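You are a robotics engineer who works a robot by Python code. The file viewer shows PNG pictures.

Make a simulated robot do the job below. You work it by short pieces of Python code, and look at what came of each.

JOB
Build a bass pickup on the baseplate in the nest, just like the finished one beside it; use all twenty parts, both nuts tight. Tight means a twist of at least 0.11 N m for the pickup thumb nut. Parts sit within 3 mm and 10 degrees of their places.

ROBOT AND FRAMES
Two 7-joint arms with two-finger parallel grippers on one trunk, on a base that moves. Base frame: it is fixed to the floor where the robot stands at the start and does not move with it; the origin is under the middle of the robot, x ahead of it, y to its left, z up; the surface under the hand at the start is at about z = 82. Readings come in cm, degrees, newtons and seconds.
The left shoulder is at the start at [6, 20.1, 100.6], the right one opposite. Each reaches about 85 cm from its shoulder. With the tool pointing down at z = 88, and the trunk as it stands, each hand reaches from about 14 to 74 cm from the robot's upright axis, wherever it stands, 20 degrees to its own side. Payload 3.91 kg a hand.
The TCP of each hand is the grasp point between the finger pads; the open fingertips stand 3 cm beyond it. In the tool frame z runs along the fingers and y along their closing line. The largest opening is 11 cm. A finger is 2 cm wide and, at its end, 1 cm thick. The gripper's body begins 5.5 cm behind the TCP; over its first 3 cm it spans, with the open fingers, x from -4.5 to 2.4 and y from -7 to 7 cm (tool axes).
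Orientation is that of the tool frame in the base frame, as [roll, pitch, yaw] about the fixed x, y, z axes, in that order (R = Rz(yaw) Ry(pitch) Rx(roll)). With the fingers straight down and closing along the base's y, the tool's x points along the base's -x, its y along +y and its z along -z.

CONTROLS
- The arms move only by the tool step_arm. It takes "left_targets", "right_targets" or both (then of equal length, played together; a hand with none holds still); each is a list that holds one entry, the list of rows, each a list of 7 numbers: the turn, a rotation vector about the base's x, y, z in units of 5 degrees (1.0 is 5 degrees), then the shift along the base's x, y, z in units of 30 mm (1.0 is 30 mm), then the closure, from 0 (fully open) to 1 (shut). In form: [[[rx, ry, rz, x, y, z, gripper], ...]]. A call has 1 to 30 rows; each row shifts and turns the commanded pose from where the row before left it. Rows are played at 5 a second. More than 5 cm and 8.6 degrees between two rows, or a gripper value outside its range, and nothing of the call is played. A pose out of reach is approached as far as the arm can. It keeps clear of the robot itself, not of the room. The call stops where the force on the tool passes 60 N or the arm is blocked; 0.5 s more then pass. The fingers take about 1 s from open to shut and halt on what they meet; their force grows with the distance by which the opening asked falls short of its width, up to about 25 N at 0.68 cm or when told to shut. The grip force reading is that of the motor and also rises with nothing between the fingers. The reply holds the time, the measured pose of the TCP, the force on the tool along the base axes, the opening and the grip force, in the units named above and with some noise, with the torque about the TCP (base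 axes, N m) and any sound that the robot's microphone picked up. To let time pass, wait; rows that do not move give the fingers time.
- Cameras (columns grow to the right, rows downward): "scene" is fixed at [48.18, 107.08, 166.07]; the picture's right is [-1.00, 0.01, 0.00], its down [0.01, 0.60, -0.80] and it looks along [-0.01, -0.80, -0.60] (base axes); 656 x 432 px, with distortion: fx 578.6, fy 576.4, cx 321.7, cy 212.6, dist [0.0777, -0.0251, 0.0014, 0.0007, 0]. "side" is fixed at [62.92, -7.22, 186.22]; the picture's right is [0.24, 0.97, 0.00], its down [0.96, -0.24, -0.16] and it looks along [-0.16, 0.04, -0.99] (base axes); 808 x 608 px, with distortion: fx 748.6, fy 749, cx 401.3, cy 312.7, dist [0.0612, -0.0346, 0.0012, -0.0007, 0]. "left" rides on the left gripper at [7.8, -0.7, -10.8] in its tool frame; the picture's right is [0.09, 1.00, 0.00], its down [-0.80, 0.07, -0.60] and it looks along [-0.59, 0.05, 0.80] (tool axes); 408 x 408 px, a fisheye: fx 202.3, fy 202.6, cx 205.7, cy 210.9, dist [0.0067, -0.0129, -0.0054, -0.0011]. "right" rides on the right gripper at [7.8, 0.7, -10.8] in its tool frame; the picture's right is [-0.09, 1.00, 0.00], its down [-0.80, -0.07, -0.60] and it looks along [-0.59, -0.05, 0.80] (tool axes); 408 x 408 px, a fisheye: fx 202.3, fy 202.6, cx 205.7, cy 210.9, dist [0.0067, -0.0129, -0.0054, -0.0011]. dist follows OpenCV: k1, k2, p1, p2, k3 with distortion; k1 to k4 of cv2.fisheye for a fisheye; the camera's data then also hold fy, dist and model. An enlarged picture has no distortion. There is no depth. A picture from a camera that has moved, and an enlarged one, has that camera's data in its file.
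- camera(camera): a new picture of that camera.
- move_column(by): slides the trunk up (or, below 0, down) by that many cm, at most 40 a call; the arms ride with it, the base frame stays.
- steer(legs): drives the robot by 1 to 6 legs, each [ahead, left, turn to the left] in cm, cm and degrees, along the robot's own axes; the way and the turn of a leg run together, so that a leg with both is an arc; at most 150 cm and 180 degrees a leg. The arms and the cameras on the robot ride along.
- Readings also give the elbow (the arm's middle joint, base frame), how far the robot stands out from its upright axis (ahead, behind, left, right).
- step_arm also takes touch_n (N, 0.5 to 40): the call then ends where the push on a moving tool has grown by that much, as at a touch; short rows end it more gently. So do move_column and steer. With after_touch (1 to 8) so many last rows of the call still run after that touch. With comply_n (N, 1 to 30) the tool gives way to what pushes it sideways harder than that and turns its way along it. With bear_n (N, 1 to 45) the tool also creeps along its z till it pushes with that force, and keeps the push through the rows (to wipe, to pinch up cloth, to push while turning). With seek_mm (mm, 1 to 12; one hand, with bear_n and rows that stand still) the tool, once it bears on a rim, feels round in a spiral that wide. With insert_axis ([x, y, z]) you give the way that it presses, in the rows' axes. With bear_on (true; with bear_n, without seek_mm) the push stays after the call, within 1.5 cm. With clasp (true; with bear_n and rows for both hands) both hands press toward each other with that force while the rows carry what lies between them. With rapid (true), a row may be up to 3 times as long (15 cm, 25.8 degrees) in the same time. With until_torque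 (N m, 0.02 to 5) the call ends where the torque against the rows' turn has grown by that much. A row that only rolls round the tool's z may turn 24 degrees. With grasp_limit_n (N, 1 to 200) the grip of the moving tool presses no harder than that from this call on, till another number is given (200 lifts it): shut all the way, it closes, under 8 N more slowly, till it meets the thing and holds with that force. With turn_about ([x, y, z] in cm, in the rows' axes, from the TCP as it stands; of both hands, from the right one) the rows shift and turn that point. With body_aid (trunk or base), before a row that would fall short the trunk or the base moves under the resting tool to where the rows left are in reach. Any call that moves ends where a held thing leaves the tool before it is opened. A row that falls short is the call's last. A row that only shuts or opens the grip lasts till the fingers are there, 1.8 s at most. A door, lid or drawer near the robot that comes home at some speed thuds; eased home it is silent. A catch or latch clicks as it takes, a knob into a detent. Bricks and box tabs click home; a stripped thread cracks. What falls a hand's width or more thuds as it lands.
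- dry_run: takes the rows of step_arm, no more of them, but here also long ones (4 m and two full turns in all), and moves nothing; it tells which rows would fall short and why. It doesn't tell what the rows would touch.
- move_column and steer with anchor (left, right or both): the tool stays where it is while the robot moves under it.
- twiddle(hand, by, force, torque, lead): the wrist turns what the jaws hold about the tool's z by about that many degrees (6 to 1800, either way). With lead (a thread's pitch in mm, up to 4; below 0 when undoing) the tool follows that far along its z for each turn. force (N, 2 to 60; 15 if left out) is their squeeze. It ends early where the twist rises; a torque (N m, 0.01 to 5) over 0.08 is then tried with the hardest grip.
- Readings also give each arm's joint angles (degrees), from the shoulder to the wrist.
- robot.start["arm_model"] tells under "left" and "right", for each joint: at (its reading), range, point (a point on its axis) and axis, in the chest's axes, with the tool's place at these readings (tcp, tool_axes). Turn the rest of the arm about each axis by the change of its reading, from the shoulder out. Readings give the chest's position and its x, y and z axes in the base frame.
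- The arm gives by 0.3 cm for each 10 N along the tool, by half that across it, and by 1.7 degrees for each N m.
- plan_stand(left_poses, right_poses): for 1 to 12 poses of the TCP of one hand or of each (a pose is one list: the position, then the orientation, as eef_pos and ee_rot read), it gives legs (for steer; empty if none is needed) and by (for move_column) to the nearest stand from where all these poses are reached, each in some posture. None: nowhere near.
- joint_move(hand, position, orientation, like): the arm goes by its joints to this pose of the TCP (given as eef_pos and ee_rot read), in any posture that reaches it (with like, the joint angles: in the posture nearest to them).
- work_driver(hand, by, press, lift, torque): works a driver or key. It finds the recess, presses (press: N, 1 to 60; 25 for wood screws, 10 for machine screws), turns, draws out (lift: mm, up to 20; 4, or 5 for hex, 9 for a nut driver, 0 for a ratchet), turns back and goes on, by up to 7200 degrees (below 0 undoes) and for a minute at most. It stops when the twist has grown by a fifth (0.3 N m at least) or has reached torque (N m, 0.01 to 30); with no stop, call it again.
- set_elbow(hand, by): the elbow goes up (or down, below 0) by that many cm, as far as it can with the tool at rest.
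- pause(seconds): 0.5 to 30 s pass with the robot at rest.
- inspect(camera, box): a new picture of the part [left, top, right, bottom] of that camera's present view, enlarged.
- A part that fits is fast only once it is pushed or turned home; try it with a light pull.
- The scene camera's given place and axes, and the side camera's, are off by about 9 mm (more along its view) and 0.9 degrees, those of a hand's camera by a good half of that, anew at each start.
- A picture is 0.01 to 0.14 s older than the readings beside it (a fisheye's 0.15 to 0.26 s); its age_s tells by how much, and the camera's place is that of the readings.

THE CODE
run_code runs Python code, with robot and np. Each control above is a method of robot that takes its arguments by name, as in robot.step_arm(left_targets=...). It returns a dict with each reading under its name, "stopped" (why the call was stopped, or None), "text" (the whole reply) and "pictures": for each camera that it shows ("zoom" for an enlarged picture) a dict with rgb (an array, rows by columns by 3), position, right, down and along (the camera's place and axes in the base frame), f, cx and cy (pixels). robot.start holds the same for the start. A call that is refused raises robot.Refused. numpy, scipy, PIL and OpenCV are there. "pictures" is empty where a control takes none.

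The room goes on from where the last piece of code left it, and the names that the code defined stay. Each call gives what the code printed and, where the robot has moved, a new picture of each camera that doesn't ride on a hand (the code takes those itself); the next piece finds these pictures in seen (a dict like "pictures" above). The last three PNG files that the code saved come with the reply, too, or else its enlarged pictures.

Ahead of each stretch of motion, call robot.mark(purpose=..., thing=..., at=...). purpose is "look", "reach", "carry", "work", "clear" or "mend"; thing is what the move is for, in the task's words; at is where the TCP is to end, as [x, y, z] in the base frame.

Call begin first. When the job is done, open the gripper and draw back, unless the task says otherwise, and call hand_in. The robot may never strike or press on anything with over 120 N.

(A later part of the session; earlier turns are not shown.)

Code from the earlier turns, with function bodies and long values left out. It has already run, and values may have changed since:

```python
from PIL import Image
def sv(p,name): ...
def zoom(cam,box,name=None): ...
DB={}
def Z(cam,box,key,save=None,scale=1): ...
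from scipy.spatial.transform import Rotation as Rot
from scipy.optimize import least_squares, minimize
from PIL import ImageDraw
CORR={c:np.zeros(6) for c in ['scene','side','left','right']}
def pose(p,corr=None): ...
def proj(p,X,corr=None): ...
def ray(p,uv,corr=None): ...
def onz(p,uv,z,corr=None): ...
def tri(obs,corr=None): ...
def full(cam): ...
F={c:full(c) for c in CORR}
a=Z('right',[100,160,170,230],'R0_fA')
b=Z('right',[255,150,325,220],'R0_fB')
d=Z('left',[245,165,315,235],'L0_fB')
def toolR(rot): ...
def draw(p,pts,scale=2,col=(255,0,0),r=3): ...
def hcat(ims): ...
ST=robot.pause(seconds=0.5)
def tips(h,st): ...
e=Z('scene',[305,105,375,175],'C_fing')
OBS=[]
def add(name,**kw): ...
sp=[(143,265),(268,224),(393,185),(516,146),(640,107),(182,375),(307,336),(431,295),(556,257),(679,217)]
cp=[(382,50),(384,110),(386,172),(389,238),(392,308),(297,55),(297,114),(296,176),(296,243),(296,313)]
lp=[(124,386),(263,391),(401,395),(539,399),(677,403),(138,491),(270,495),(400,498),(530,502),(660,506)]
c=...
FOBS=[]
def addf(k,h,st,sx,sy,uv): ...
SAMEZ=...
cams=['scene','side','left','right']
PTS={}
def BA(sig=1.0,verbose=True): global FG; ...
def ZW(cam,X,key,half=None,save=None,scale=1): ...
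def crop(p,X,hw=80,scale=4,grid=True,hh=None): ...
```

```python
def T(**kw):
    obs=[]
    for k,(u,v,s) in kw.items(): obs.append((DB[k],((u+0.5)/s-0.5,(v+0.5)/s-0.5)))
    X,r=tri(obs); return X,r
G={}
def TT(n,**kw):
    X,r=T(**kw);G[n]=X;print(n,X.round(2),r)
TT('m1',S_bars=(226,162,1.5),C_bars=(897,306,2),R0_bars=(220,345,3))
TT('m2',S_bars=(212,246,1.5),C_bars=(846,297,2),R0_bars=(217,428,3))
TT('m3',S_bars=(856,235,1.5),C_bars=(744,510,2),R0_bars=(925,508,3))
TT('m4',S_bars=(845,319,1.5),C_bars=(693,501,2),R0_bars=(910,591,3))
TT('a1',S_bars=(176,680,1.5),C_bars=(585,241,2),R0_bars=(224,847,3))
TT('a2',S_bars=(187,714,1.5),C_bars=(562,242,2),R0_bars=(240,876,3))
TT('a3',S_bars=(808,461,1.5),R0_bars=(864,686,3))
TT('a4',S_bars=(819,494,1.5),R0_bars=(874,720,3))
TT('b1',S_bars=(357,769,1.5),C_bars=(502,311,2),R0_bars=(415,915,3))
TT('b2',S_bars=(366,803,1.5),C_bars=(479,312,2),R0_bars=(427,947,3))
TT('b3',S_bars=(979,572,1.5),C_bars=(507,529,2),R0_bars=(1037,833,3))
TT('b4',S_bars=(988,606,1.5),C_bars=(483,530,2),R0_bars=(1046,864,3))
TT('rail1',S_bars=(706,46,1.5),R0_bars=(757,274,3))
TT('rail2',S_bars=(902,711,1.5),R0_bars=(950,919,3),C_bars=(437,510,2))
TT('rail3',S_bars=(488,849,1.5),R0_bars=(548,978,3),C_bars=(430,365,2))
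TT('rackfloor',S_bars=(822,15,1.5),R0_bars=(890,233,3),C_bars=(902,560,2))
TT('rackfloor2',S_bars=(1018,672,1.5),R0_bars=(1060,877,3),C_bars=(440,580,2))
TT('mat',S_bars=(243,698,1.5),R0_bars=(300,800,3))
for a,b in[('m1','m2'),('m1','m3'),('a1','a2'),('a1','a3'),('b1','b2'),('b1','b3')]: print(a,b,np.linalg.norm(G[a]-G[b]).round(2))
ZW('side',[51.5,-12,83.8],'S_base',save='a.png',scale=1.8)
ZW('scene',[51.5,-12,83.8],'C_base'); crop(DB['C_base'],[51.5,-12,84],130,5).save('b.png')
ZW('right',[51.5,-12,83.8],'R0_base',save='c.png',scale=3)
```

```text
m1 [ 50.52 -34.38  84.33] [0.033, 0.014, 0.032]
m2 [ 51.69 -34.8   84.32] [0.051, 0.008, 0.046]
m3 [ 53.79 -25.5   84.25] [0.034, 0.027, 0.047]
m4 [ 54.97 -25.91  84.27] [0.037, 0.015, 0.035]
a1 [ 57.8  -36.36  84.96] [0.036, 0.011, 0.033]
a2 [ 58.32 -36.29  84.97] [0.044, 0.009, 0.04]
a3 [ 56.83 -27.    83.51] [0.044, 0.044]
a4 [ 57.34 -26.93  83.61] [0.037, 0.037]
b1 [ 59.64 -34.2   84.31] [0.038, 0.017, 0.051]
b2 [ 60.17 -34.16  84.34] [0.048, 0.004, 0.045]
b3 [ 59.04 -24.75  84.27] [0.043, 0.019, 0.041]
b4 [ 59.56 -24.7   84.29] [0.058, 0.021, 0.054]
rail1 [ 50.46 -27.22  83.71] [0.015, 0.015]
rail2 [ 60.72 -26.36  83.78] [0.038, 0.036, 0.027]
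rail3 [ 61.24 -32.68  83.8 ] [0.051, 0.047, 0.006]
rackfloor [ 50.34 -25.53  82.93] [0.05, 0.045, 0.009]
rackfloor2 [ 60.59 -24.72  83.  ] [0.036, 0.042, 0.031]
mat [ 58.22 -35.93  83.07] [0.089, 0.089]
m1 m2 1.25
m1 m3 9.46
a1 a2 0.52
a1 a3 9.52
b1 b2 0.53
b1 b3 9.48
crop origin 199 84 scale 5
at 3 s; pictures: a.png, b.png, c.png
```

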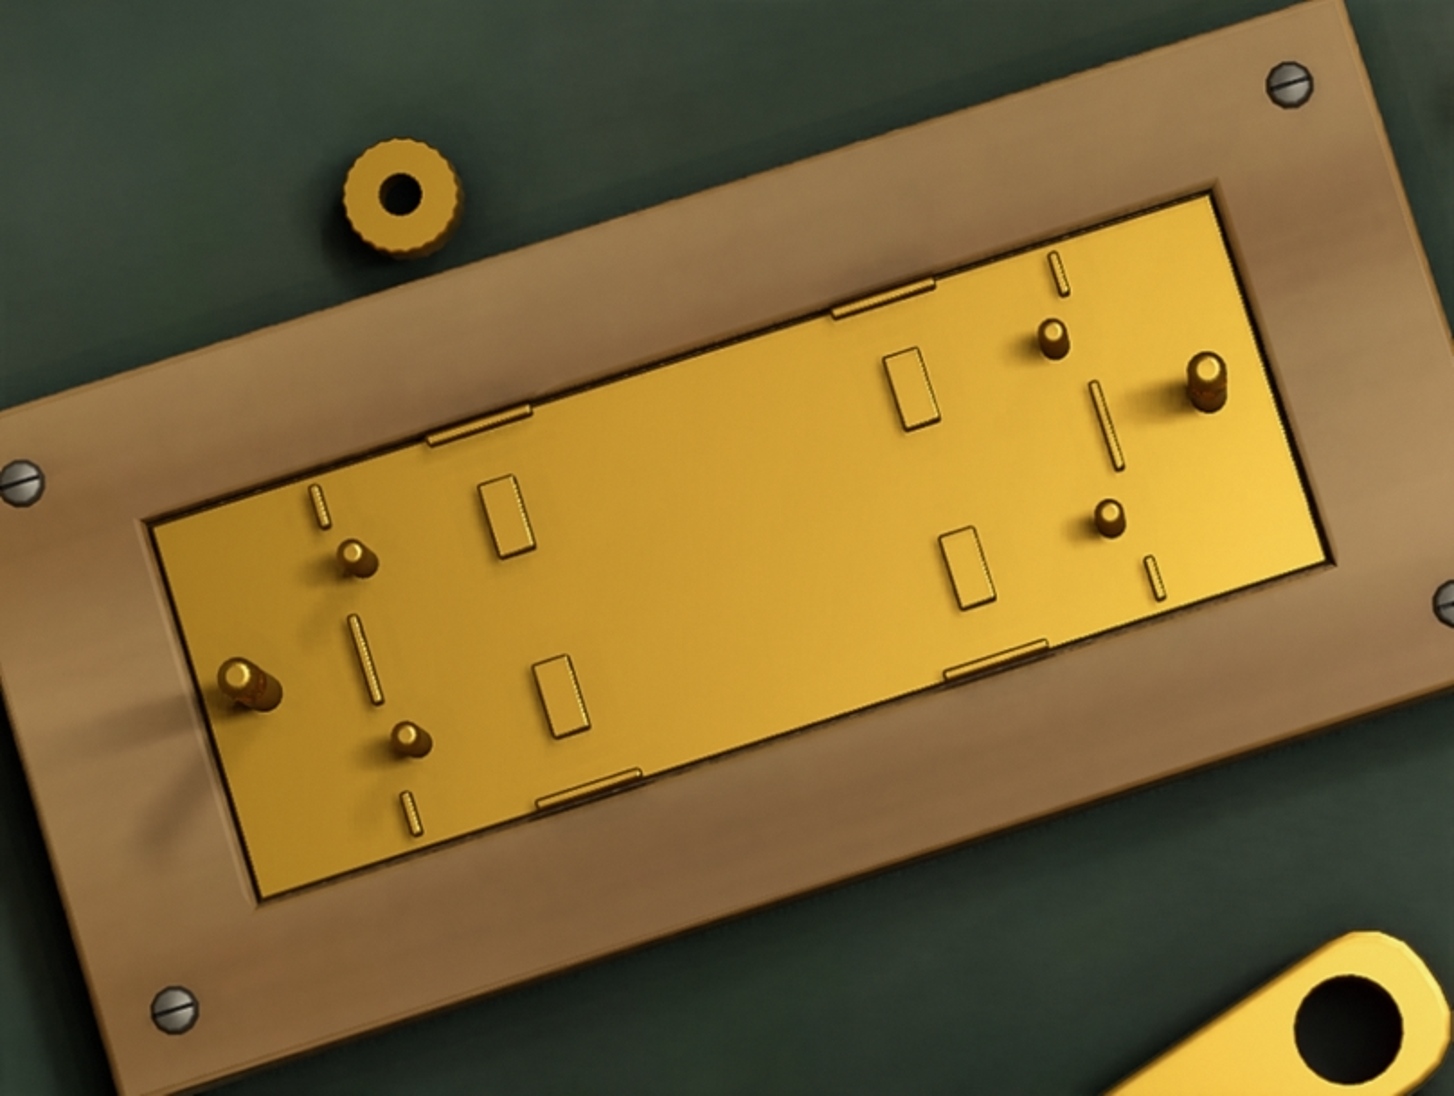

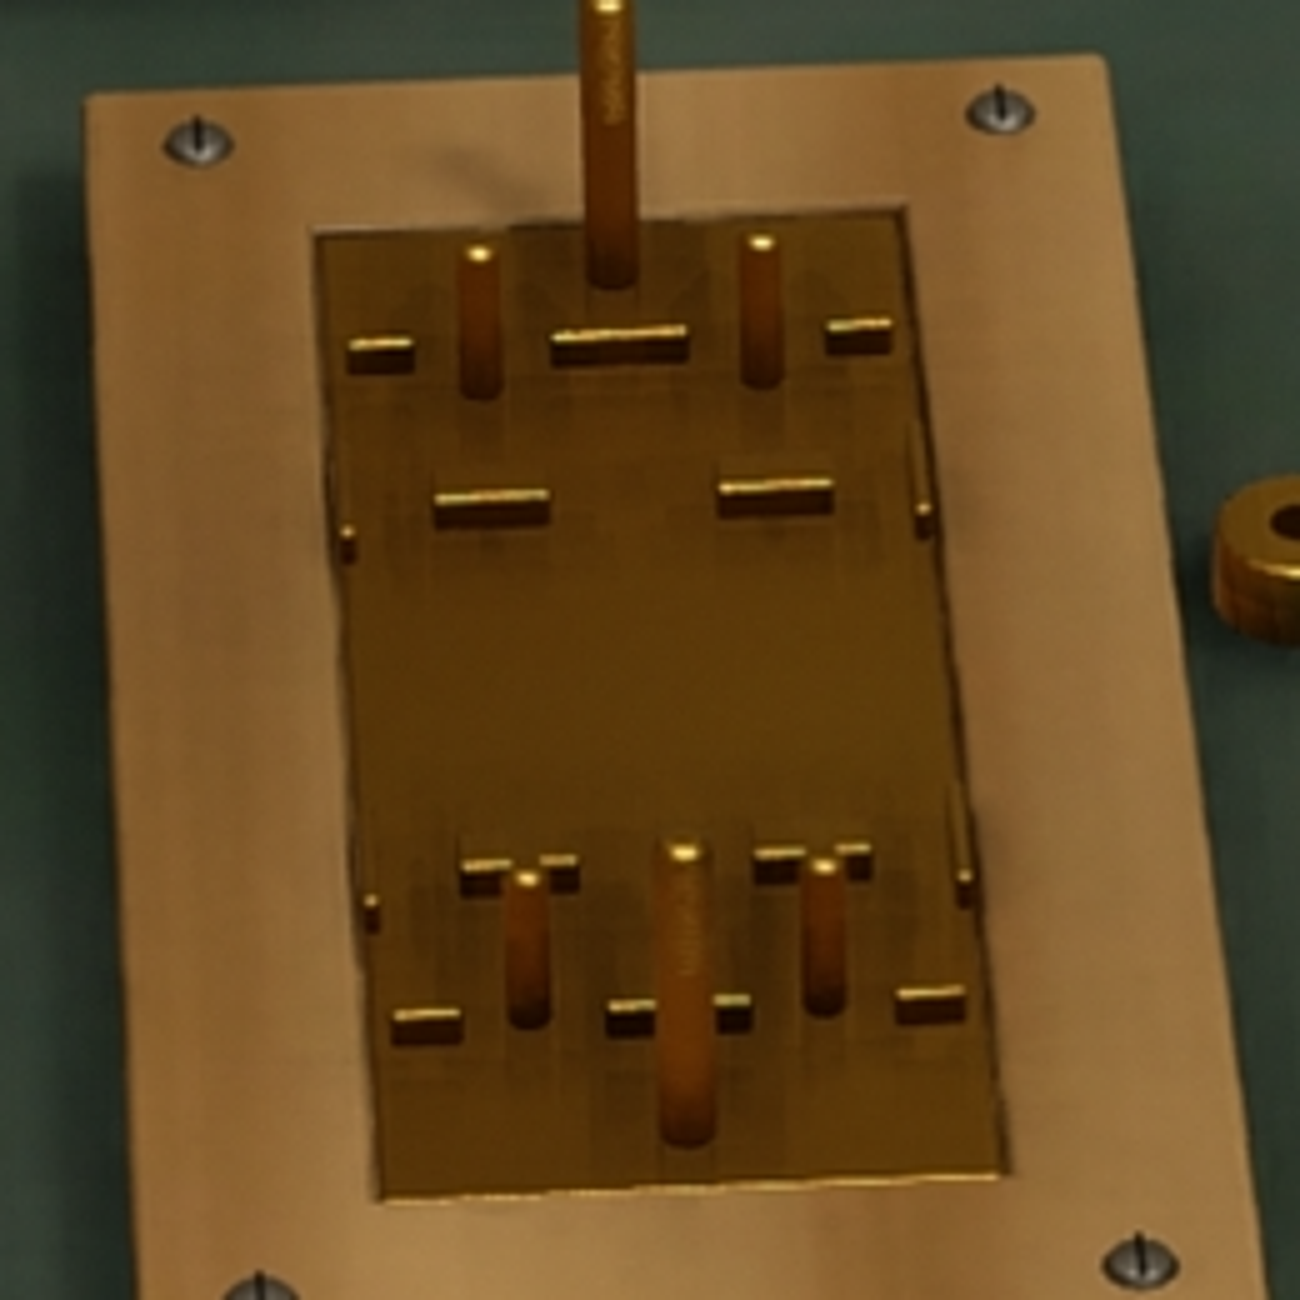

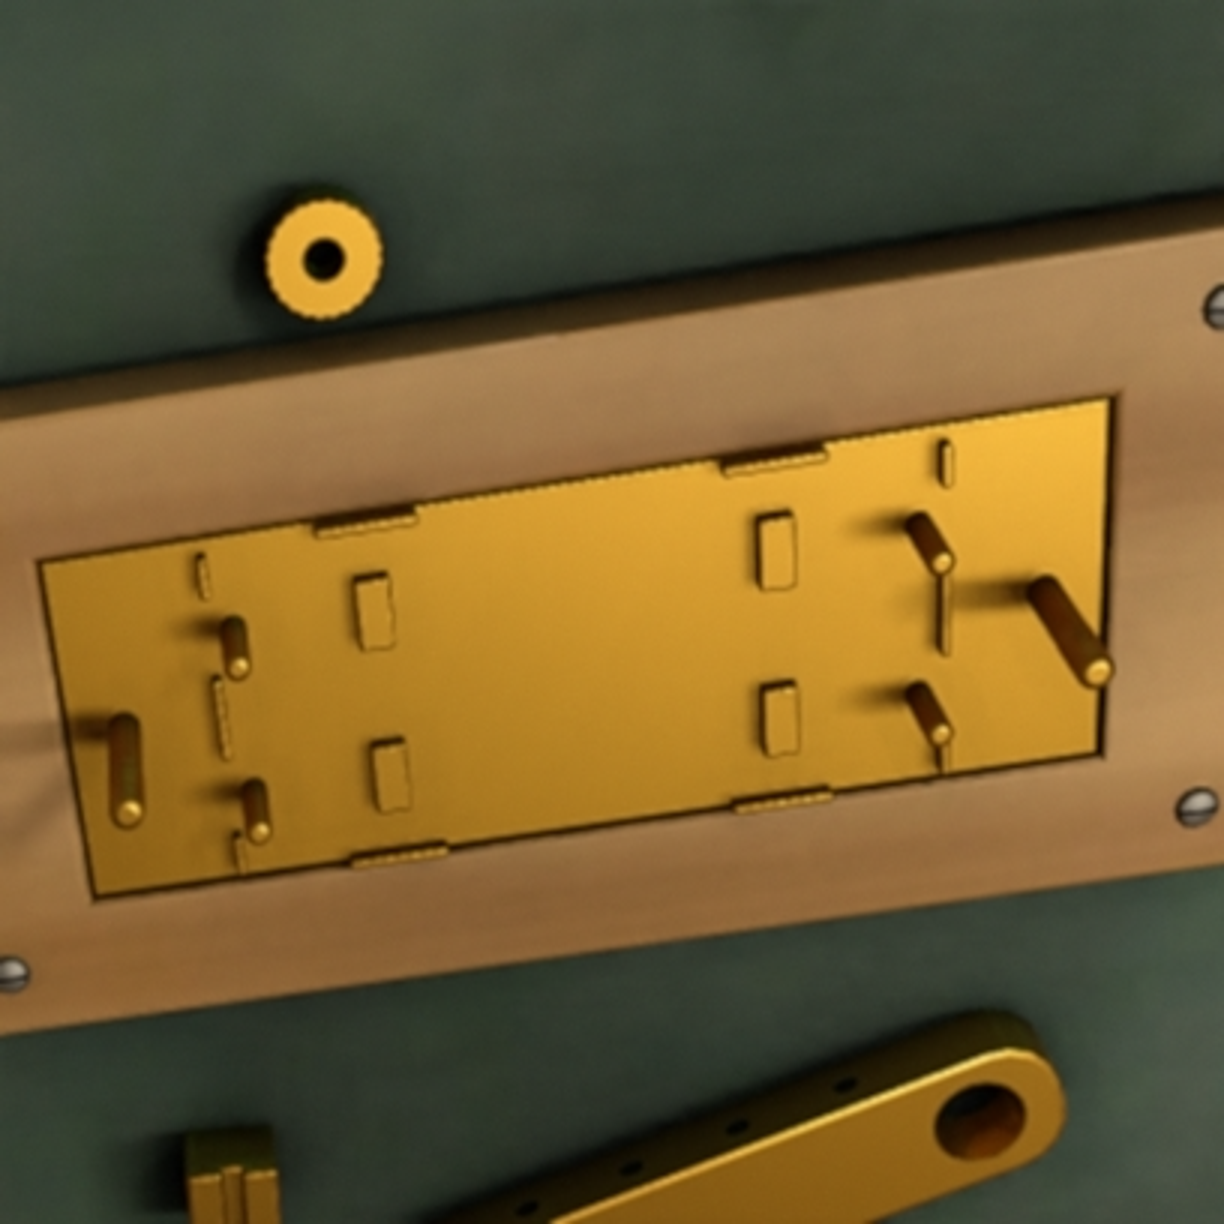

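```python
def C5(u,v): return (199+(u+0.5)/5-0.5,84+(v+0.5)/5-0.5,1)
TT('stA',S_base=(236,677,1.8),R0_base=(128,811,3),C_base=C5(607,0))
TT('stB',S_base=(1207,367,1.8),R0_base=(1098,671,3),C_base=C5(684,848))
TT('pn1',S_base=(352,552,1.8),R0_base=(238,665,3),C_base=C5(761,238))
TT('pn2',S_base=(407,735,1.8),R0_base=(259,831,3),C_base=C5(479,249))
TT('pn3',S_base=(1053,331,1.8),R0_base=(942,561,3),C_base=C5(824,862))
TT('pn4',S_base=(1110,512,1.8),R0_base=(940,732,3),C_base=C5(527,874))
TT('c1',S_base=(152,526,1.8),R0_base=(42,564,3),C_base=C5(901,213))
TT('c2',S_base=(1209,196,1.8),R0_base=(1110,399,3),C_base=C5(1002,1173))
TT('c3',S_base=(261,898,1.8),R0_base=(97,895,3),C_base=C5(320,238))
TT('c4',S_base=(1326,561,1.8),R0_base=(1098,751,3),C_base=C5(383,1197))
TT('pad1a',S_base=(513,475,1.8),R0_base=(389,579,3),C_base=C5(832,482))
TT('pad1b',S_base=(535,547,1.8),R0_base=(396,647,3),C_base=C5(718,486))
TT('pad2a',S_base=(568,655,1.8),R0_base=(404,742,3),C_base=C5(549,494))
TT('pad2b',S_base=(590,726,1.8),R0_base=(412,808,3),C_base=C5(434,498))
TT('pad3a',S_base=(917,347,1.8),R0_base=(794,517,3),C_base=C5(870,848))
TT('pad3b',S_base=(940,420,1.8),R0_base=(796,586,3),C_base=C5(754,853))
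TT('pad4a',S_base=(973,527,1.8),R0_base=(797,685,3),C_base=C5(578,859))
TT('pad4b',S_base=(996,598,1.8),R0_base=(799,752,3),C_base=C5(461,865))
TT('w1',S_base=(530,409,1.8),R0_base=(417,519,3),C_base=C5(924,509))
TT('w2',S_base=(640,773,1.8),R0_base=(447,851,3),C_base=C5(348,530))
TT('w3',S_base=(934,283,1.8),R0_base=(827,456,3),C_base=C5(964,877))
TT('w4',S_base=(1046,644,1.8),R0_base=(830,795,3),C_base=C5(371,900))
TT('e1',S_base=(365,658,1.8),R0_base=(222,718,3),C_base=C5(620,333))
TT('e2',S_base=(1107,424,1.8),R0_base=(945,613,3),C_base=C5(680,1002))
ctr=(G['c1']+G['c2']+G['c3']+G['c4'])/4; d=(G['c2']+G['c4']-G['c1']-G['c3']); NY=np.degrees(np.arctan2(-d[0],d[1])); print(ctr,NY)
Rn=Rot.from_euler('z',NY,degrees=True).as_matrix()
for n in 'stA stB pn1 pn2 pn3 pn4 c1 c2 c3 c4 pad1a pad1b pad2a pad2b pad3a pad3b pad4a pad4b w1 w2 w3 w4 e1 e2'.split(): print(n,((G[n]-ctr)@Rn).round(2))
ims=[]
for n in ['N2','V2']:
    ZW('scene',PTS[n],'C_'+n); ims.append(crop(DB['C_'+n],PTS[n],50,6))
hcat(ims).save('a.png')
ZW('scene',[64.2,10,83],'C_cream');ZW('scene',[45,38,83],'C_black');hcat([crop(DB['C_cream'],[64.2,10,83],130,3),crop(DB['C_black'],[45,38,83],130,3)]).save('b.png')
ZW('scene',[45,14,84],'C_model6');crop(DB['C_model6'],[44.5,14,84],180,3).save('c.png')
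```

```text
stA [ 51.92 -18.1   86.51] [0.025, 0.022, 0.006]
stB [51.08 -5.61 86.51] [0.034, 0.032, 0.02]
pn1 [ 50.61 -16.51  85.14] [0.021, 0.01, 0.015]
pn2 [ 52.99 -16.35  85.14] [0.014, 0.007, 0.008]
pn3 [50.01 -7.36 85.13] [0.022, 0.018, 0.012]
pn4 [52.39 -7.2  85.13] [0.015, 0.007, 0.01]
c1 [ 49.5  -19.02  83.76] [0.018, 0.028, 0.031]
c2 [48.6  -5.01 83.73] [0.013, 0.01, 0.007]
c3 [ 54.43 -18.69  83.75] [0.038, 0.024, 0.027]
c4 [53.5  -4.68 83.77] [0.018, 0.021, 0.018]
pad1a [ 50.02 -14.41  84.07] [0.02, 0.015, 0.01]
pad1b [ 50.97 -14.34  84.08] [0.018, 0.012, 0.009]
pad2a [ 52.38 -14.26  84.05] [0.002, 0.012, 0.011]
pad2b [ 53.34 -14.18  84.08] [0.018, 0.006, 0.014]
pad3a [49.66 -9.07 84.06] [0.022, 0.014, 0.012]
pad3b [50.62 -9.01 84.06] [0.009, 0.009, 0.006]
pad4a [52.03 -8.92 84.06] [0.003, 0.013, 0.011]
pad4b [52.99 -8.85 84.07] [0.012, 0.007, 0.007]
w1 [ 49.25 -14.02  84.05] [0.015, 0.012, 0.008]
w2 [ 54.05 -13.71  84.07] [0.006, 0.01, 0.009]
w3 [48.9  -8.68 84.04] [0.009, 0.008, 0.005]
w4 [53.7  -8.38 84.05] [0.007, 0.01, 0.016]
e1 [ 51.82 -16.75  84.02] [0.016, 0.016, 0.023]
e2 [51.18 -6.98 84.02] [0.015, 0.012, 0.007]
[ 51.50908024 -11.84799559  83.75431352] 3.7430962698745915
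stA [ 0.   -6.27  2.75]
stB [-0.02  6.25  2.76]
pn1 [-1.2  -4.59  1.38]
pn2 [ 1.19 -4.59  1.39]
pn3 [-1.2   4.58  1.38]
pn4 [1.18 4.58 1.38]
c1 [-2.47 -7.02  0.01]
c2 [-2.45  7.01 -0.02]
c3 [ 2.47 -7.02 -0.01]
c4 [2.45 7.03 0.02]
pad1a [-1.65 -2.46  0.31]
pad1b [-0.7  -2.46  0.32]
pad2a [ 0.72 -2.47  0.29]
pad2b [ 1.67 -2.45  0.32]
pad3a [-1.66  2.89  0.31]
pad3b [-0.7   2.89  0.31]
pad4a [0.71 2.88 0.3 ]
pad4b [1.67 2.9  0.31]
w1 [-2.4  -2.02  0.3 ]
w2 [ 2.41 -2.02  0.32]
w3 [-2.39  3.33  0.29]
w4 [2.41 3.32 0.29]
e1 [-0.01 -4.91  0.27]
e2 [-0.01  4.88  0.27]
crop origin 278 171 scale 6
crop origin 277 171 scale 6
crop origin 195 87 scale 3
crop origin 199 89 scale 3
crop origin 163 36 scale 3
at 3 s; pictures: a.png, b.png, c.png
```

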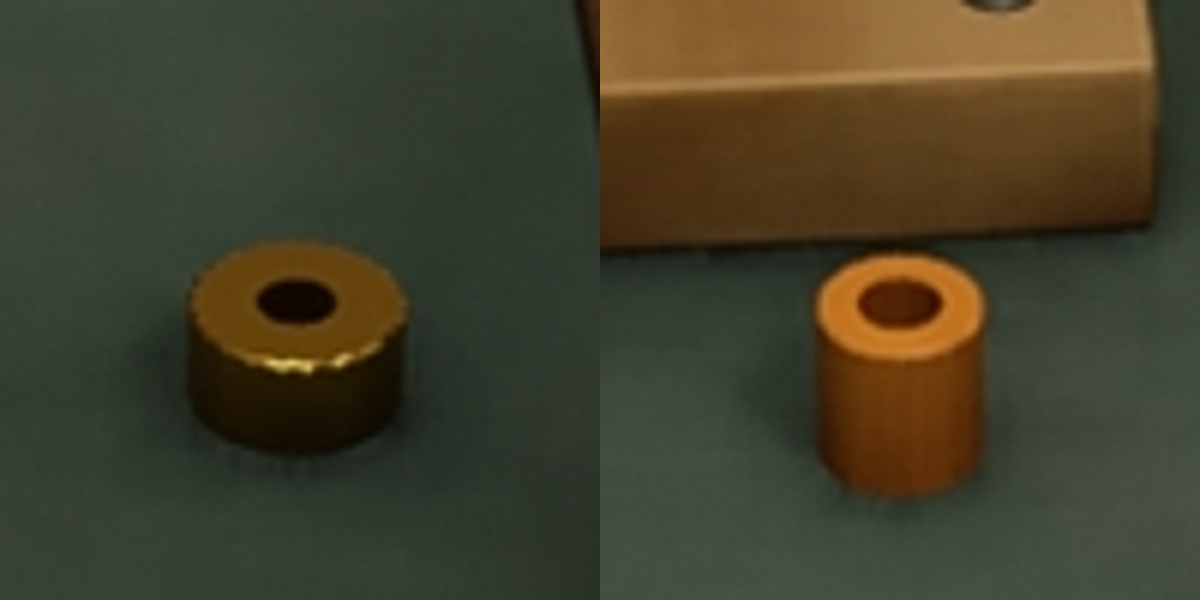

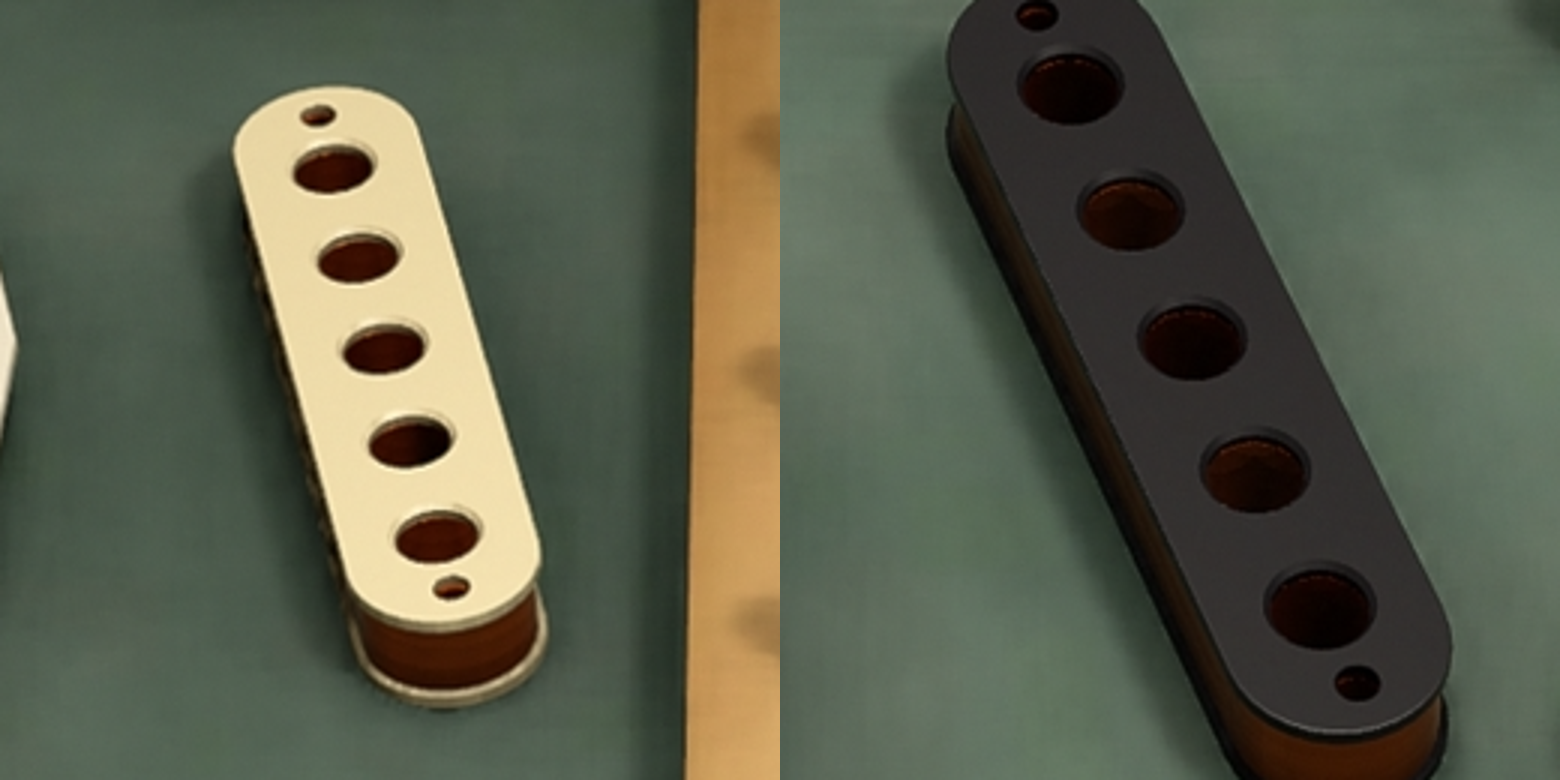

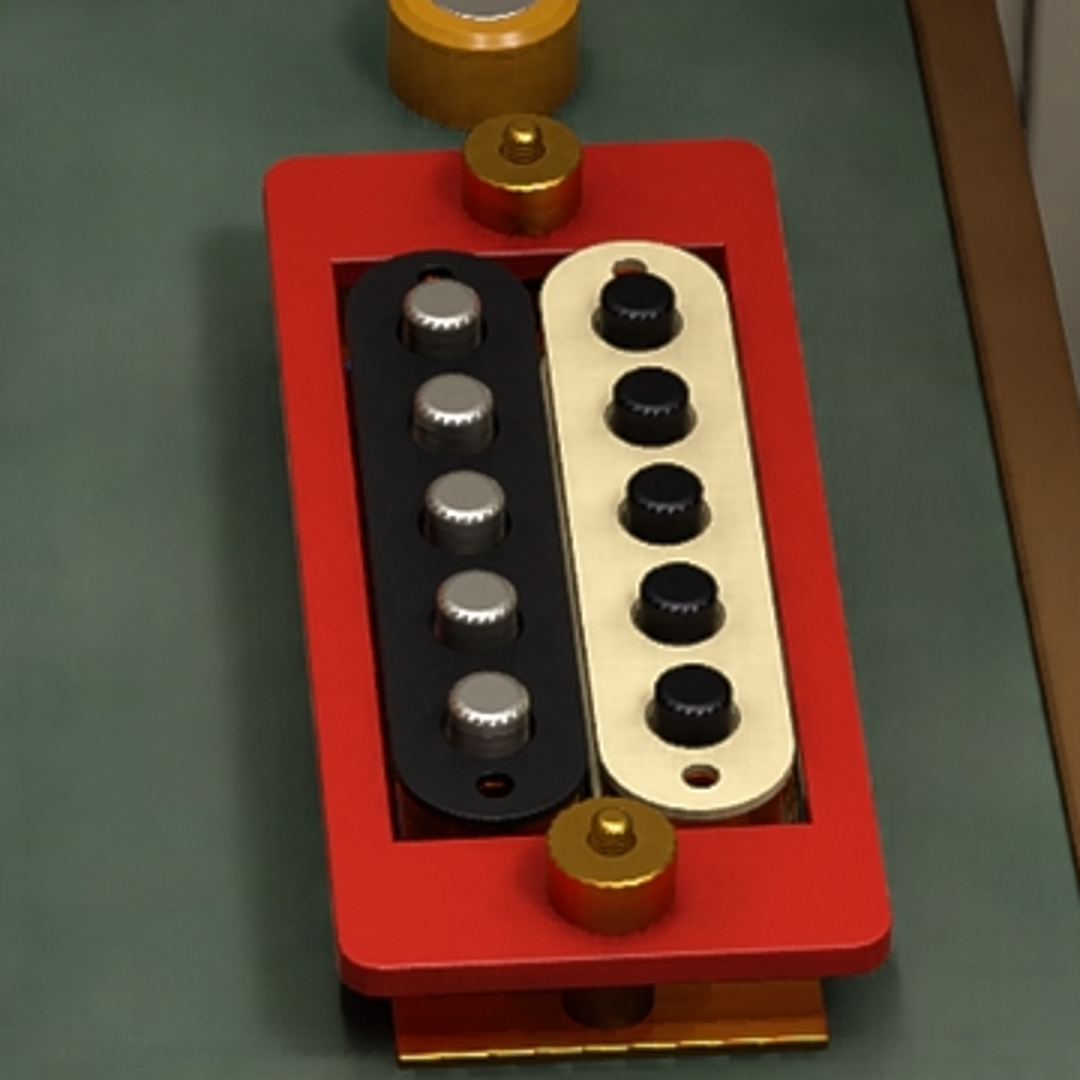

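```python
def cr(u,v,o,s): return np.array([o[0]+(u+0.5)/s-0.5,o[1]+(v+0.5)/s-0.5])
def dist(k,a,b,z): return np.linalg.norm(onz(DB[k],a,z)-onz(DB[k],b,z)).round(3)
def height(k,top,bot,z):
    A=onz(DB[k],top,z); t,d=ray(DB[k],bot); s=((A[:2]-t[:2])@d[:2])/(d[:2]@d[:2]); return round(z-(t+s*d)[2],3)
o=(278,171);z=PTS['N2'][2]
print('nut D',dist('C_N2',cr(188,303,o,6),cr(409,303,o,6),z),'hole',dist('C_N2',cr(257,302,o,6),cr(337,302,o,6),z),'h',height('C_N2',cr(299,368,o,6),cr(299,453,o,6),z),z)
o=(277,171);z=PTS['V2'][2]
print('sleeve D',dist('C_V2',cr(215,305,o,6),cr(387,305,o,6),z),'hole',dist('C_V2',cr(258,304,o,6),cr(343,304,o,6),z),'h',height('C_V2',cr(302,360,o,6),cr(302,497,o,6),z),z)
o=(195,87);z=PTS['CB1'][2]
print('bobbin h',height('C_cream',cr(445,620,o,3),cr(450,708,o,3),z),'pinhole',dist('C_cream',cr(433,587,o,3),cr(470,587,o,3),z),'hole',dist('C_cream',cr(396,536,o,3),cr(479,536,o,3),z),'chamf',dist('C_cream',cr(392,534,o,3),cr(484,534,o,3),z))
print('bobbin w',dist('S_model',(222,268),(251,358),84.5),'len',dist('S_model',(168,331),(581,207),84.5))
print('pole D',dist('S_model',(210,311),(256,311),84.9), dist('C_model6',cr(654,700,(163,36),3),cr(733,700,(163,36),3),84.9))
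o=(163,36)
def c3(u,v): return (*cr(u,v,o,3),1)
TT('mod_stA',S_model=(145,383,1),C_model6=c3(521,122))
TT('mod_stB',S_model=(647,232,1),C_model6=c3(612,815))
TT('mod_nutB',S_model=(642,236,1),C_model6=c3(612,843))
TT('mod_pinh',S_model=(557,213,1),C_model6=c3(701,775))
TT('mod_r1',S_model=(149,287,1),C_model6=c3(724,244))
TT('mod_r2',S_model=(566,161,1),C_model6=c3(813,823))
TT('mod_r3',S_model=(213,477,1),C_model6=c3(332,264))
TT('mod_r4',S_model=(632,349,1),C_model6=c3(393,840))
print('ring thick',height('C_model6',cr(600,956,o,3),cr(601,985,o,3),G['mod_r2'][2]))
print(np.linalg.norm(G['mod_r1']-G['mod_r2']),np.linalg.norm(G['mod_r1']-G['mod_r3']))
TT('r1',S_ring=(184,220,1),C_ring=(435,101,1))
TT('r2',S_ring=(317,178,1),C_ring=(445,198,1))
TT('r3',S_ring=(292,509,1),C_ring=(145,117,1))
TT('r4',S_ring=(427,467,1),C_ring=(149,214,1))
print('ring outer w',dist('S_ring',(199,330),(376,270),84.2),'len',dist('S_ring',(229,140),(382,549),84.2))
TT('prack',S_poles=(738,255,1),C_poles=(257,375,1))
print('prack h',height('C_poles',(257,375),(258,396),G['prack'][2]))
ZW('scene',PTS['P9'],'C_P9'); crop(DB['C_P9'],PTS['P9']+[-2,0,-1],130,4).save('a.png')
ZW('side',PTS['P2']+[2,0,0],'S_P2',save='b.png',scale=1.5)
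ZW('side',[49,27.5,84],'S_ring6',save='c.png',scale=1.5)
```

```text
nut D 1.52 hole 0.55 h 0.716 83.19547966900187
sleeve D 1.113 hole 0.55 h 1.118 83.58835763147327
bobbin h 1.373 pinhole 0.434 hole 0.978 chamf 1.085
bobbin w 2.295 len 10.411
pole D 1.094 0.916
mod_stA [44.59  7.91 85.55] [0.01, 0.01]
mod_stB [43.88 20.41 85.49] [0.01, 0.01]
mod_nutB [43.86 20.4  85.05] [0.005, 0.005]
mod_pinh [42.76 18.72 84.55] [0.013, 0.013]
mod_r1 [42.11  8.8  84.31] [0.002, 0.002]
mod_r2 [41.51 19.33 84.34] [0.01, 0.01]
mod_r3 [46.94  9.09 84.27] [0.004, 0.004]
mod_r4 [46.35 19.59 84.37] [0.007, 0.007]
ring thick 0.451
10.546834673076908 4.844128431336354
r1 [43.78 24.73 84.19] [0.016, 0.016]
r2 [43.52 29.56 84.22] [0.051, 0.051]
r3 [54.26 25.43 84.2 ] [0.004, 0.004]
r4 [53.95 30.23 84.23] [0.028, 0.028]
ring outer w 6.463 len 14.87
prack [59.71 22.3  83.73] [0.028, 0.028]
prack h 1.212
crop origin 259 113 scale 4
at 3 s; pictures: a.png, b.png, c.png
```

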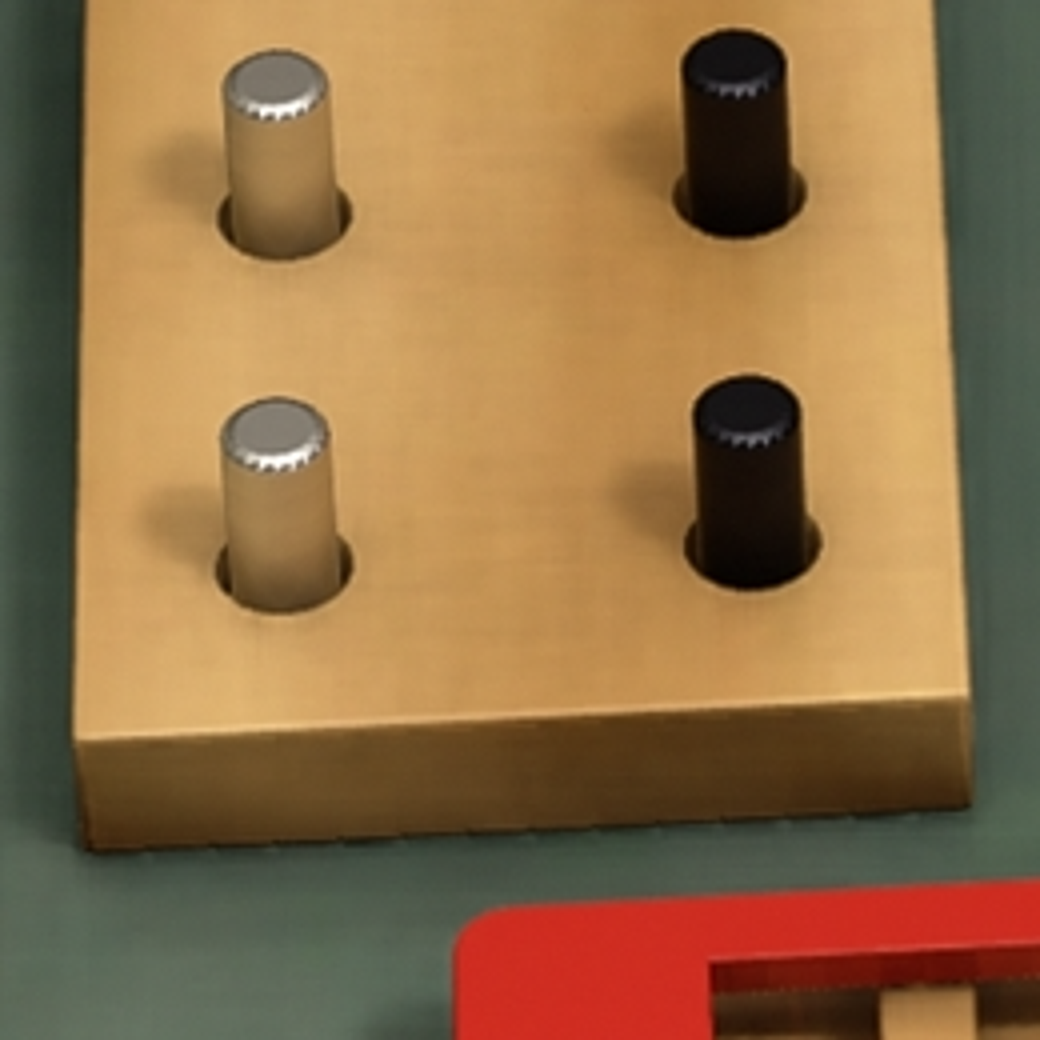

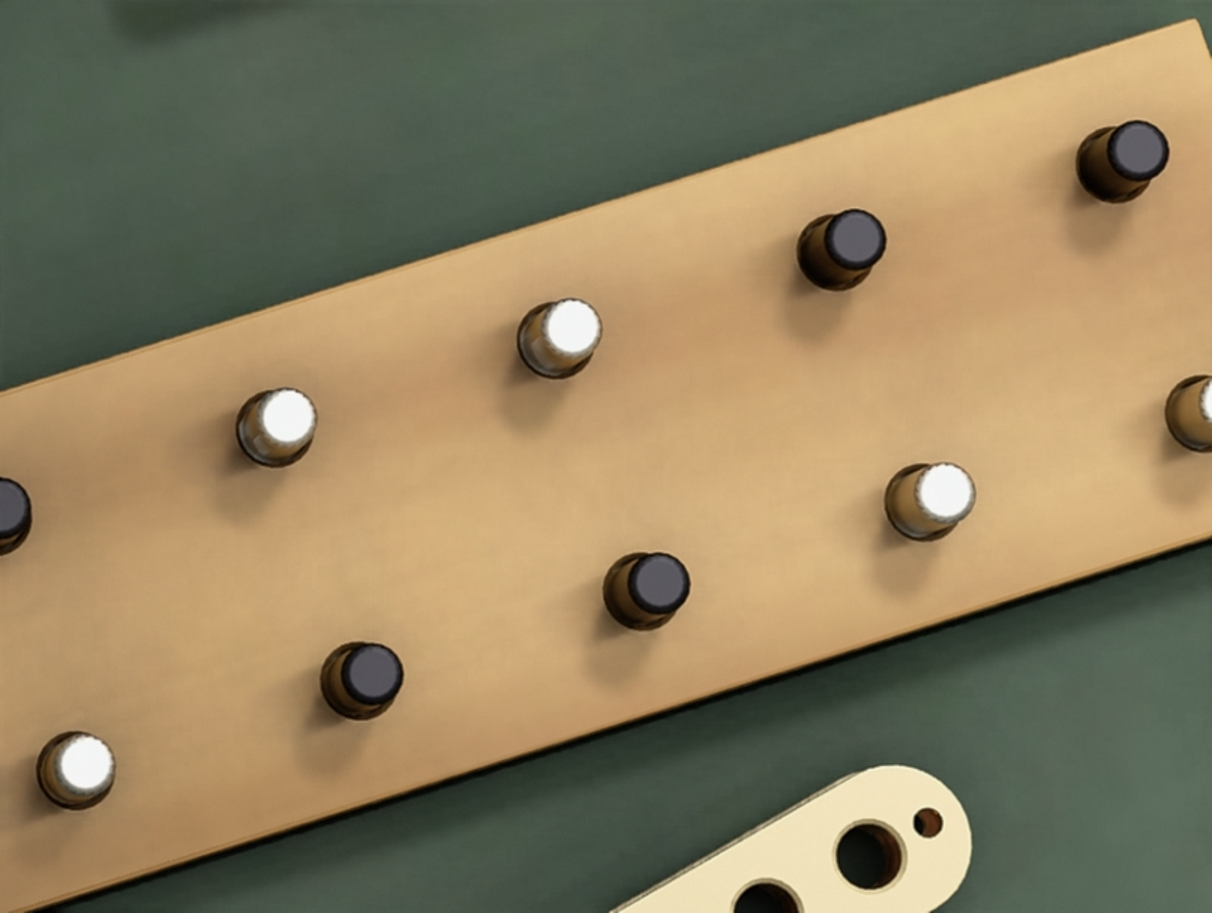

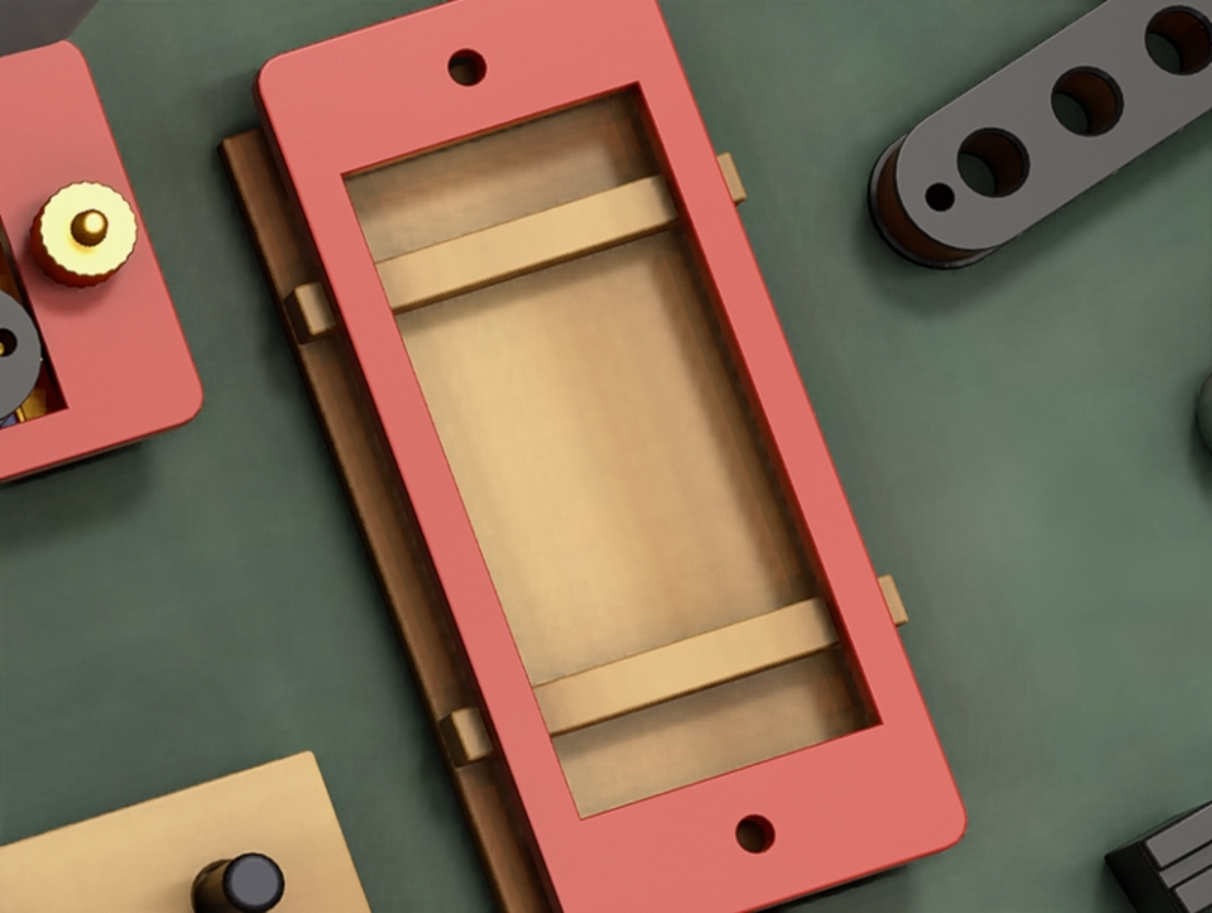

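```python
from scipy.spatial.transform import Slerp
S=dict(ST)
GRIP={'left':0.0,'right':0.0}
LOG=[]
def upd(r):
    global S
    if 'left_eef_pos' in r: S=dict(r); LOG.append({k:v for k,v in r.items() if k not in('pictures',)})
    return r
def cur(h): return np.array(S[h+'_eef_pos'],float),toolR(S[h+'_ee_rot'])
def Rdown(psi,tilt=None):
    R=toolR([180,0,psi])
    return R if tilt is None else Rot.from_rotvec(np.radians(tilt)).as_matrix()@R
def cl(op): return float(np.clip(1-op/11.0,0,1))
def rounded(P,rad):
    P=[np.array(p,float) for p in P]; out=[P[0]]
    for i in range(1,len(P)-1):
        a,b,c=P[i-1],P[i],P[i+1]; la,lc=np.linalg.norm(a-b),np.linalg.norm(c-b)
        if la<1e-6 or lc<1e-6: continue
        ra=min(rad,la*(0.5 if i>1 else 0.6)); rc=min(rad,lc*(0.5 if i<len(P)-2 else 0.6))
        A=b+(a-b)/la*ra; C=b+(c-b)/lc*rc
        for t in np.linspace(0,1,15): out.append((1-t)**2*A+2*t*(1-t)*b+t*t*C)
    out.append(P[-1]); return np.array(out)
def path(h,way,R1=None,op=None,v=3.6,n=None,rad=5,rot_span=(0,1),op_span=(0,1),start=None,nmin=3):
    p0,R0=start or cur(h)
    R1=R0 if R1 is None else R1
    C=rounded([p0]+list(way),rad); s=np.r_[0,np.cumsum(np.linalg.norm(np.diff(C,axis=0),axis=1))]+np.arange(len(C))*1e-9
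    rv=Rot.from_matrix(R1@R0.T).as_rotvec(); ang=np.degrees(np.linalg.norm(rv))
    n=n or max(nmin,int(np.ceil(1.5*s[-1]/v)))
    while True:
        t=np.linspace(0,1,n+1); e=t*t*(3-2*t)
        P=np.stack([np.interp(e*s[-1],s,C[:,k]) for k in range(3)],1)
        q=np.clip((t-rot_span[0])/(rot_span[1]-rot_span[0]),0,1); q=0.5*q+0.5*q*q*(3-2*q)
        if np.diff(q).max()*ang<=8.2 and np.linalg.norm(np.diff(P,axis=0),axis=1).max()<=4.8: break
        n+=1
    g0=GRIP[h]; g1=g0 if op is None else cl(op)
    w=np.clip((t-op_span[0])/(op_span[1]-op_span[0]),0,1)
    rows=[]
    for i in range(n):
        g=g0+(g1-g0)*w[i+1]
        if abs(g1-g0)*11<3: g=g1 if w[i+1]>0 else g0
        rows.append([*(np.degrees(rv)*(q[i+1]-q[i])/5),*((P[i+1]-P[i])/3),g])
    return [[float(x) for x in r] for r in rows]
def show(h):
    print(h,'t',S['time'],'pos',S[h+'_eef_pos'],'rot',S[h+'_ee_rot'],'F',S.get(h+'_mean force',S[h+'_contact_force']),'Tq',S[h+'_ft_torque'],'open',S[h+'_opening'],'gf',S[h+'_grip_force'],'| stopped:',S['stopped'], '| sound' if 'sound' in S['text'] else '', [l for l in S['text'].split('\n') if 'sound' in l or 'hear' in l])
def play(h,rows,**kw):
    r=upd(robot.step_arm(**{h+'_targets':[rows]},**kw)); GRIP[h]=rows[-1][6]; show(h); return r
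def play2(L,R,**kw):
    n=max(len(L),len(R)); L=L+[[0]*6+[L[-1][6]]]*(n-len(L)); R=R+[[0]*6+[R[-1][6]]]*(n-len(R))
    r=upd(robot.step_arm(left_targets=[L],right_targets=[R],**kw)); GRIP['left']=L[-1][6];GRIP['right']=R[-1][6];show('left');show('right');return r
def mark(purpose,thing,at): robot.mark(purpose=purpose,thing=thing,at=[round(float(a),2) for a in at])
def bar(pre):
    q=[G[pre+str(i)] for i in(1,2,3,4)]; c=np.mean(q,0); d=(q[2]+q[3]-q[0]-q[1])/2
    return c,np.degrees(np.arctan2(-d[0],d[1])),np.degrees(np.arcsin(d[2]/np.linalg.norm(d)))
for b in 'mab': print(b,bar(b))
mc,my,_=bar('m')
rows=path('right',[[mc[0]-1,mc[1]+1,97],[mc[0],mc[1],90.0]],Rdown(270+my),op=3.0,rot_span=(0,0.85),rad=8)
print(len(rows)); print(robot.dry_run(right_targets=[rows])['text'])
print(robot.plan_stand(right_poses=[[52.7,-30,86.8,180,0,-110],[59.6,-29.5,86.8,180,0,-86],[51.5,-12,86.8,180,0,-86],[48,-0.5,85.6,180,0,-86],[43.7,-31.6,85.6,180,0,-86],[42.5,-9,85.6,180,0,-86]],left_poses=[[44.8,38,85.6,180,0,-161],[64.2,10,85.6,180,0,-164],[52.7,-11.8,87.3,180,0,-176],[58,20,87.7,180,0,94],[52.9,-15.4,88.5,180,0,94],[48.9,27.5,86.5,180,0,-176]])['text'])
```

```text
m (array([ 52.74544844, -30.14534465,  84.29200441]), np.float64(-20.229633453779474), np.float64(-0.4312963679808788))
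a (array([ 57.57447294, -31.64607988,  84.26359627]), np.float64(5.975198579676017), np.float64(-8.498145866239293))
b (array([ 59.60633503, -29.45146953,  84.30415011]), np.float64(3.670530823865488), np.float64(-0.2843780296325872))
14
every row is in reach
legs: [[15.0, 0.0, 0.0]]
by: 0.0
at 3 s; pictures: scene, side
```

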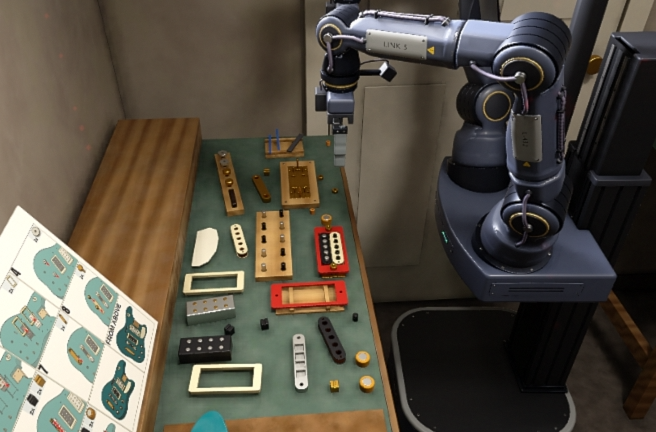

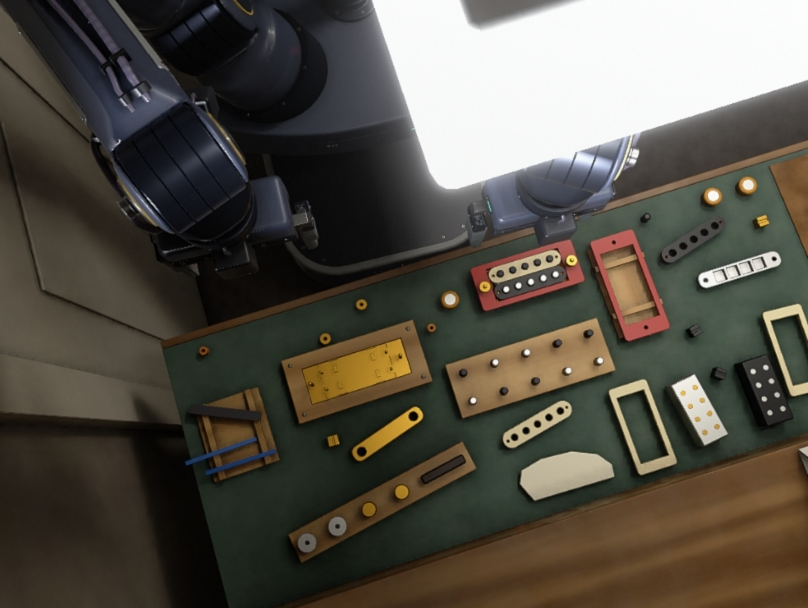

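```python
RP=[[52.7,-30,86.8,180,0,-110],[59.6,-29.5,86.8,180,0,-86],[51.5,-12,86.8,180,0,-86],[48,-0.5,85.6,180,0,-86],[43.7,-31.6,85.6,180,0,-86],[42.5,-9,85.6,180,0,-86]]
LP=[[44.8,38,85.6,180,0,-161],[64.2,10,85.6,180,0,-164],[52.7,-11.8,87.3,180,0,-176],[58,20,87.7,180,0,94],[52.9,-15.4,88.5,180,0,94],[48.9,27.5,86.5,180,0,-176],[51.5,-12,88,180,0,94]]
for h,PP in(('right',RP),('left',LP)):
    print(h,'all',robot.plan_stand(**{h+'_poses':PP})['text'].replace('\n',' '))
    for p in PP:
        p0,R0=cur(h); rv=Rot.from_matrix(toolR(p[3:])@R0.T).as_rotvec()
        row=[*(np.degrees(rv)/5),*((np.array(p[:3])-p0)/3),0]
        print(h,p,robot.plan_stand(**{h+'_poses':[p]})['text'].replace('\n',' '),'|',robot.dry_run(**{h+'_targets':[[[float(x) for x in row]]]})['text'])
```

```text
right all legs: [[7.5, 0.0, 0.0]] by: 0.0
right [52.7, -30, 86.8, 180, 0, -110] legs: [] by: 0.0 | every row is in reach
right [59.6, -29.5, 86.8, 180, 0, -86] legs: [[7.5, 0.0, 0.0]] by: 0.0 | every row is in reach
right [51.5, -12, 86.8, 180, 0, -86] legs: [] by: 0.0 | every row is in reach
right [48, -0.5, 85.6, 180, 0, -86] legs: [] by: 0.0 | every row is in reach
right [43.7, -31.6, 85.6, 180, 0, -86] legs: [] by: 0.0 | every row is in reach
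right [42.5, -9, 85.6, 180, 0, -86] legs: [] by: 0.0 | every row is in reach
left all legs: [[7.5, -7.5, 0.0]] by: 0.0
left [44.8, 38, 85.6, 180, 0, -161] legs: [] by: 0.0 | every row is in reach
left [64.2, 10, 85.6, 180, 0, -164] legs: [[7.5, 0.0, 0.0]] by: 0.0 | every row is in reach
left [52.7, -11.8, 87.3, 180, 0, -176] legs: [[7.5, 0.0, 0.0]] by: 0.0 | every row is in reach
left [58, 20, 87.7, 180, 0, 94] legs: [] by: 0.0 | every row is in reach
left [52.9, -15.4, 88.5, 180, 0, 94] legs: [[7.5, -7.5, 0.0]] by: 0.0 | every row is in reach
left [48.9, 27.5, 86.5, 180, 0, -176] legs: [] by: 0.0 | every row is in reach
left [51.5, -12, 88, 180, 0, 94] legs: [[0.0, 0.0, -15.0]] by: 0.0 | every row is in reach
at 3 s; pictures: scene, side
```

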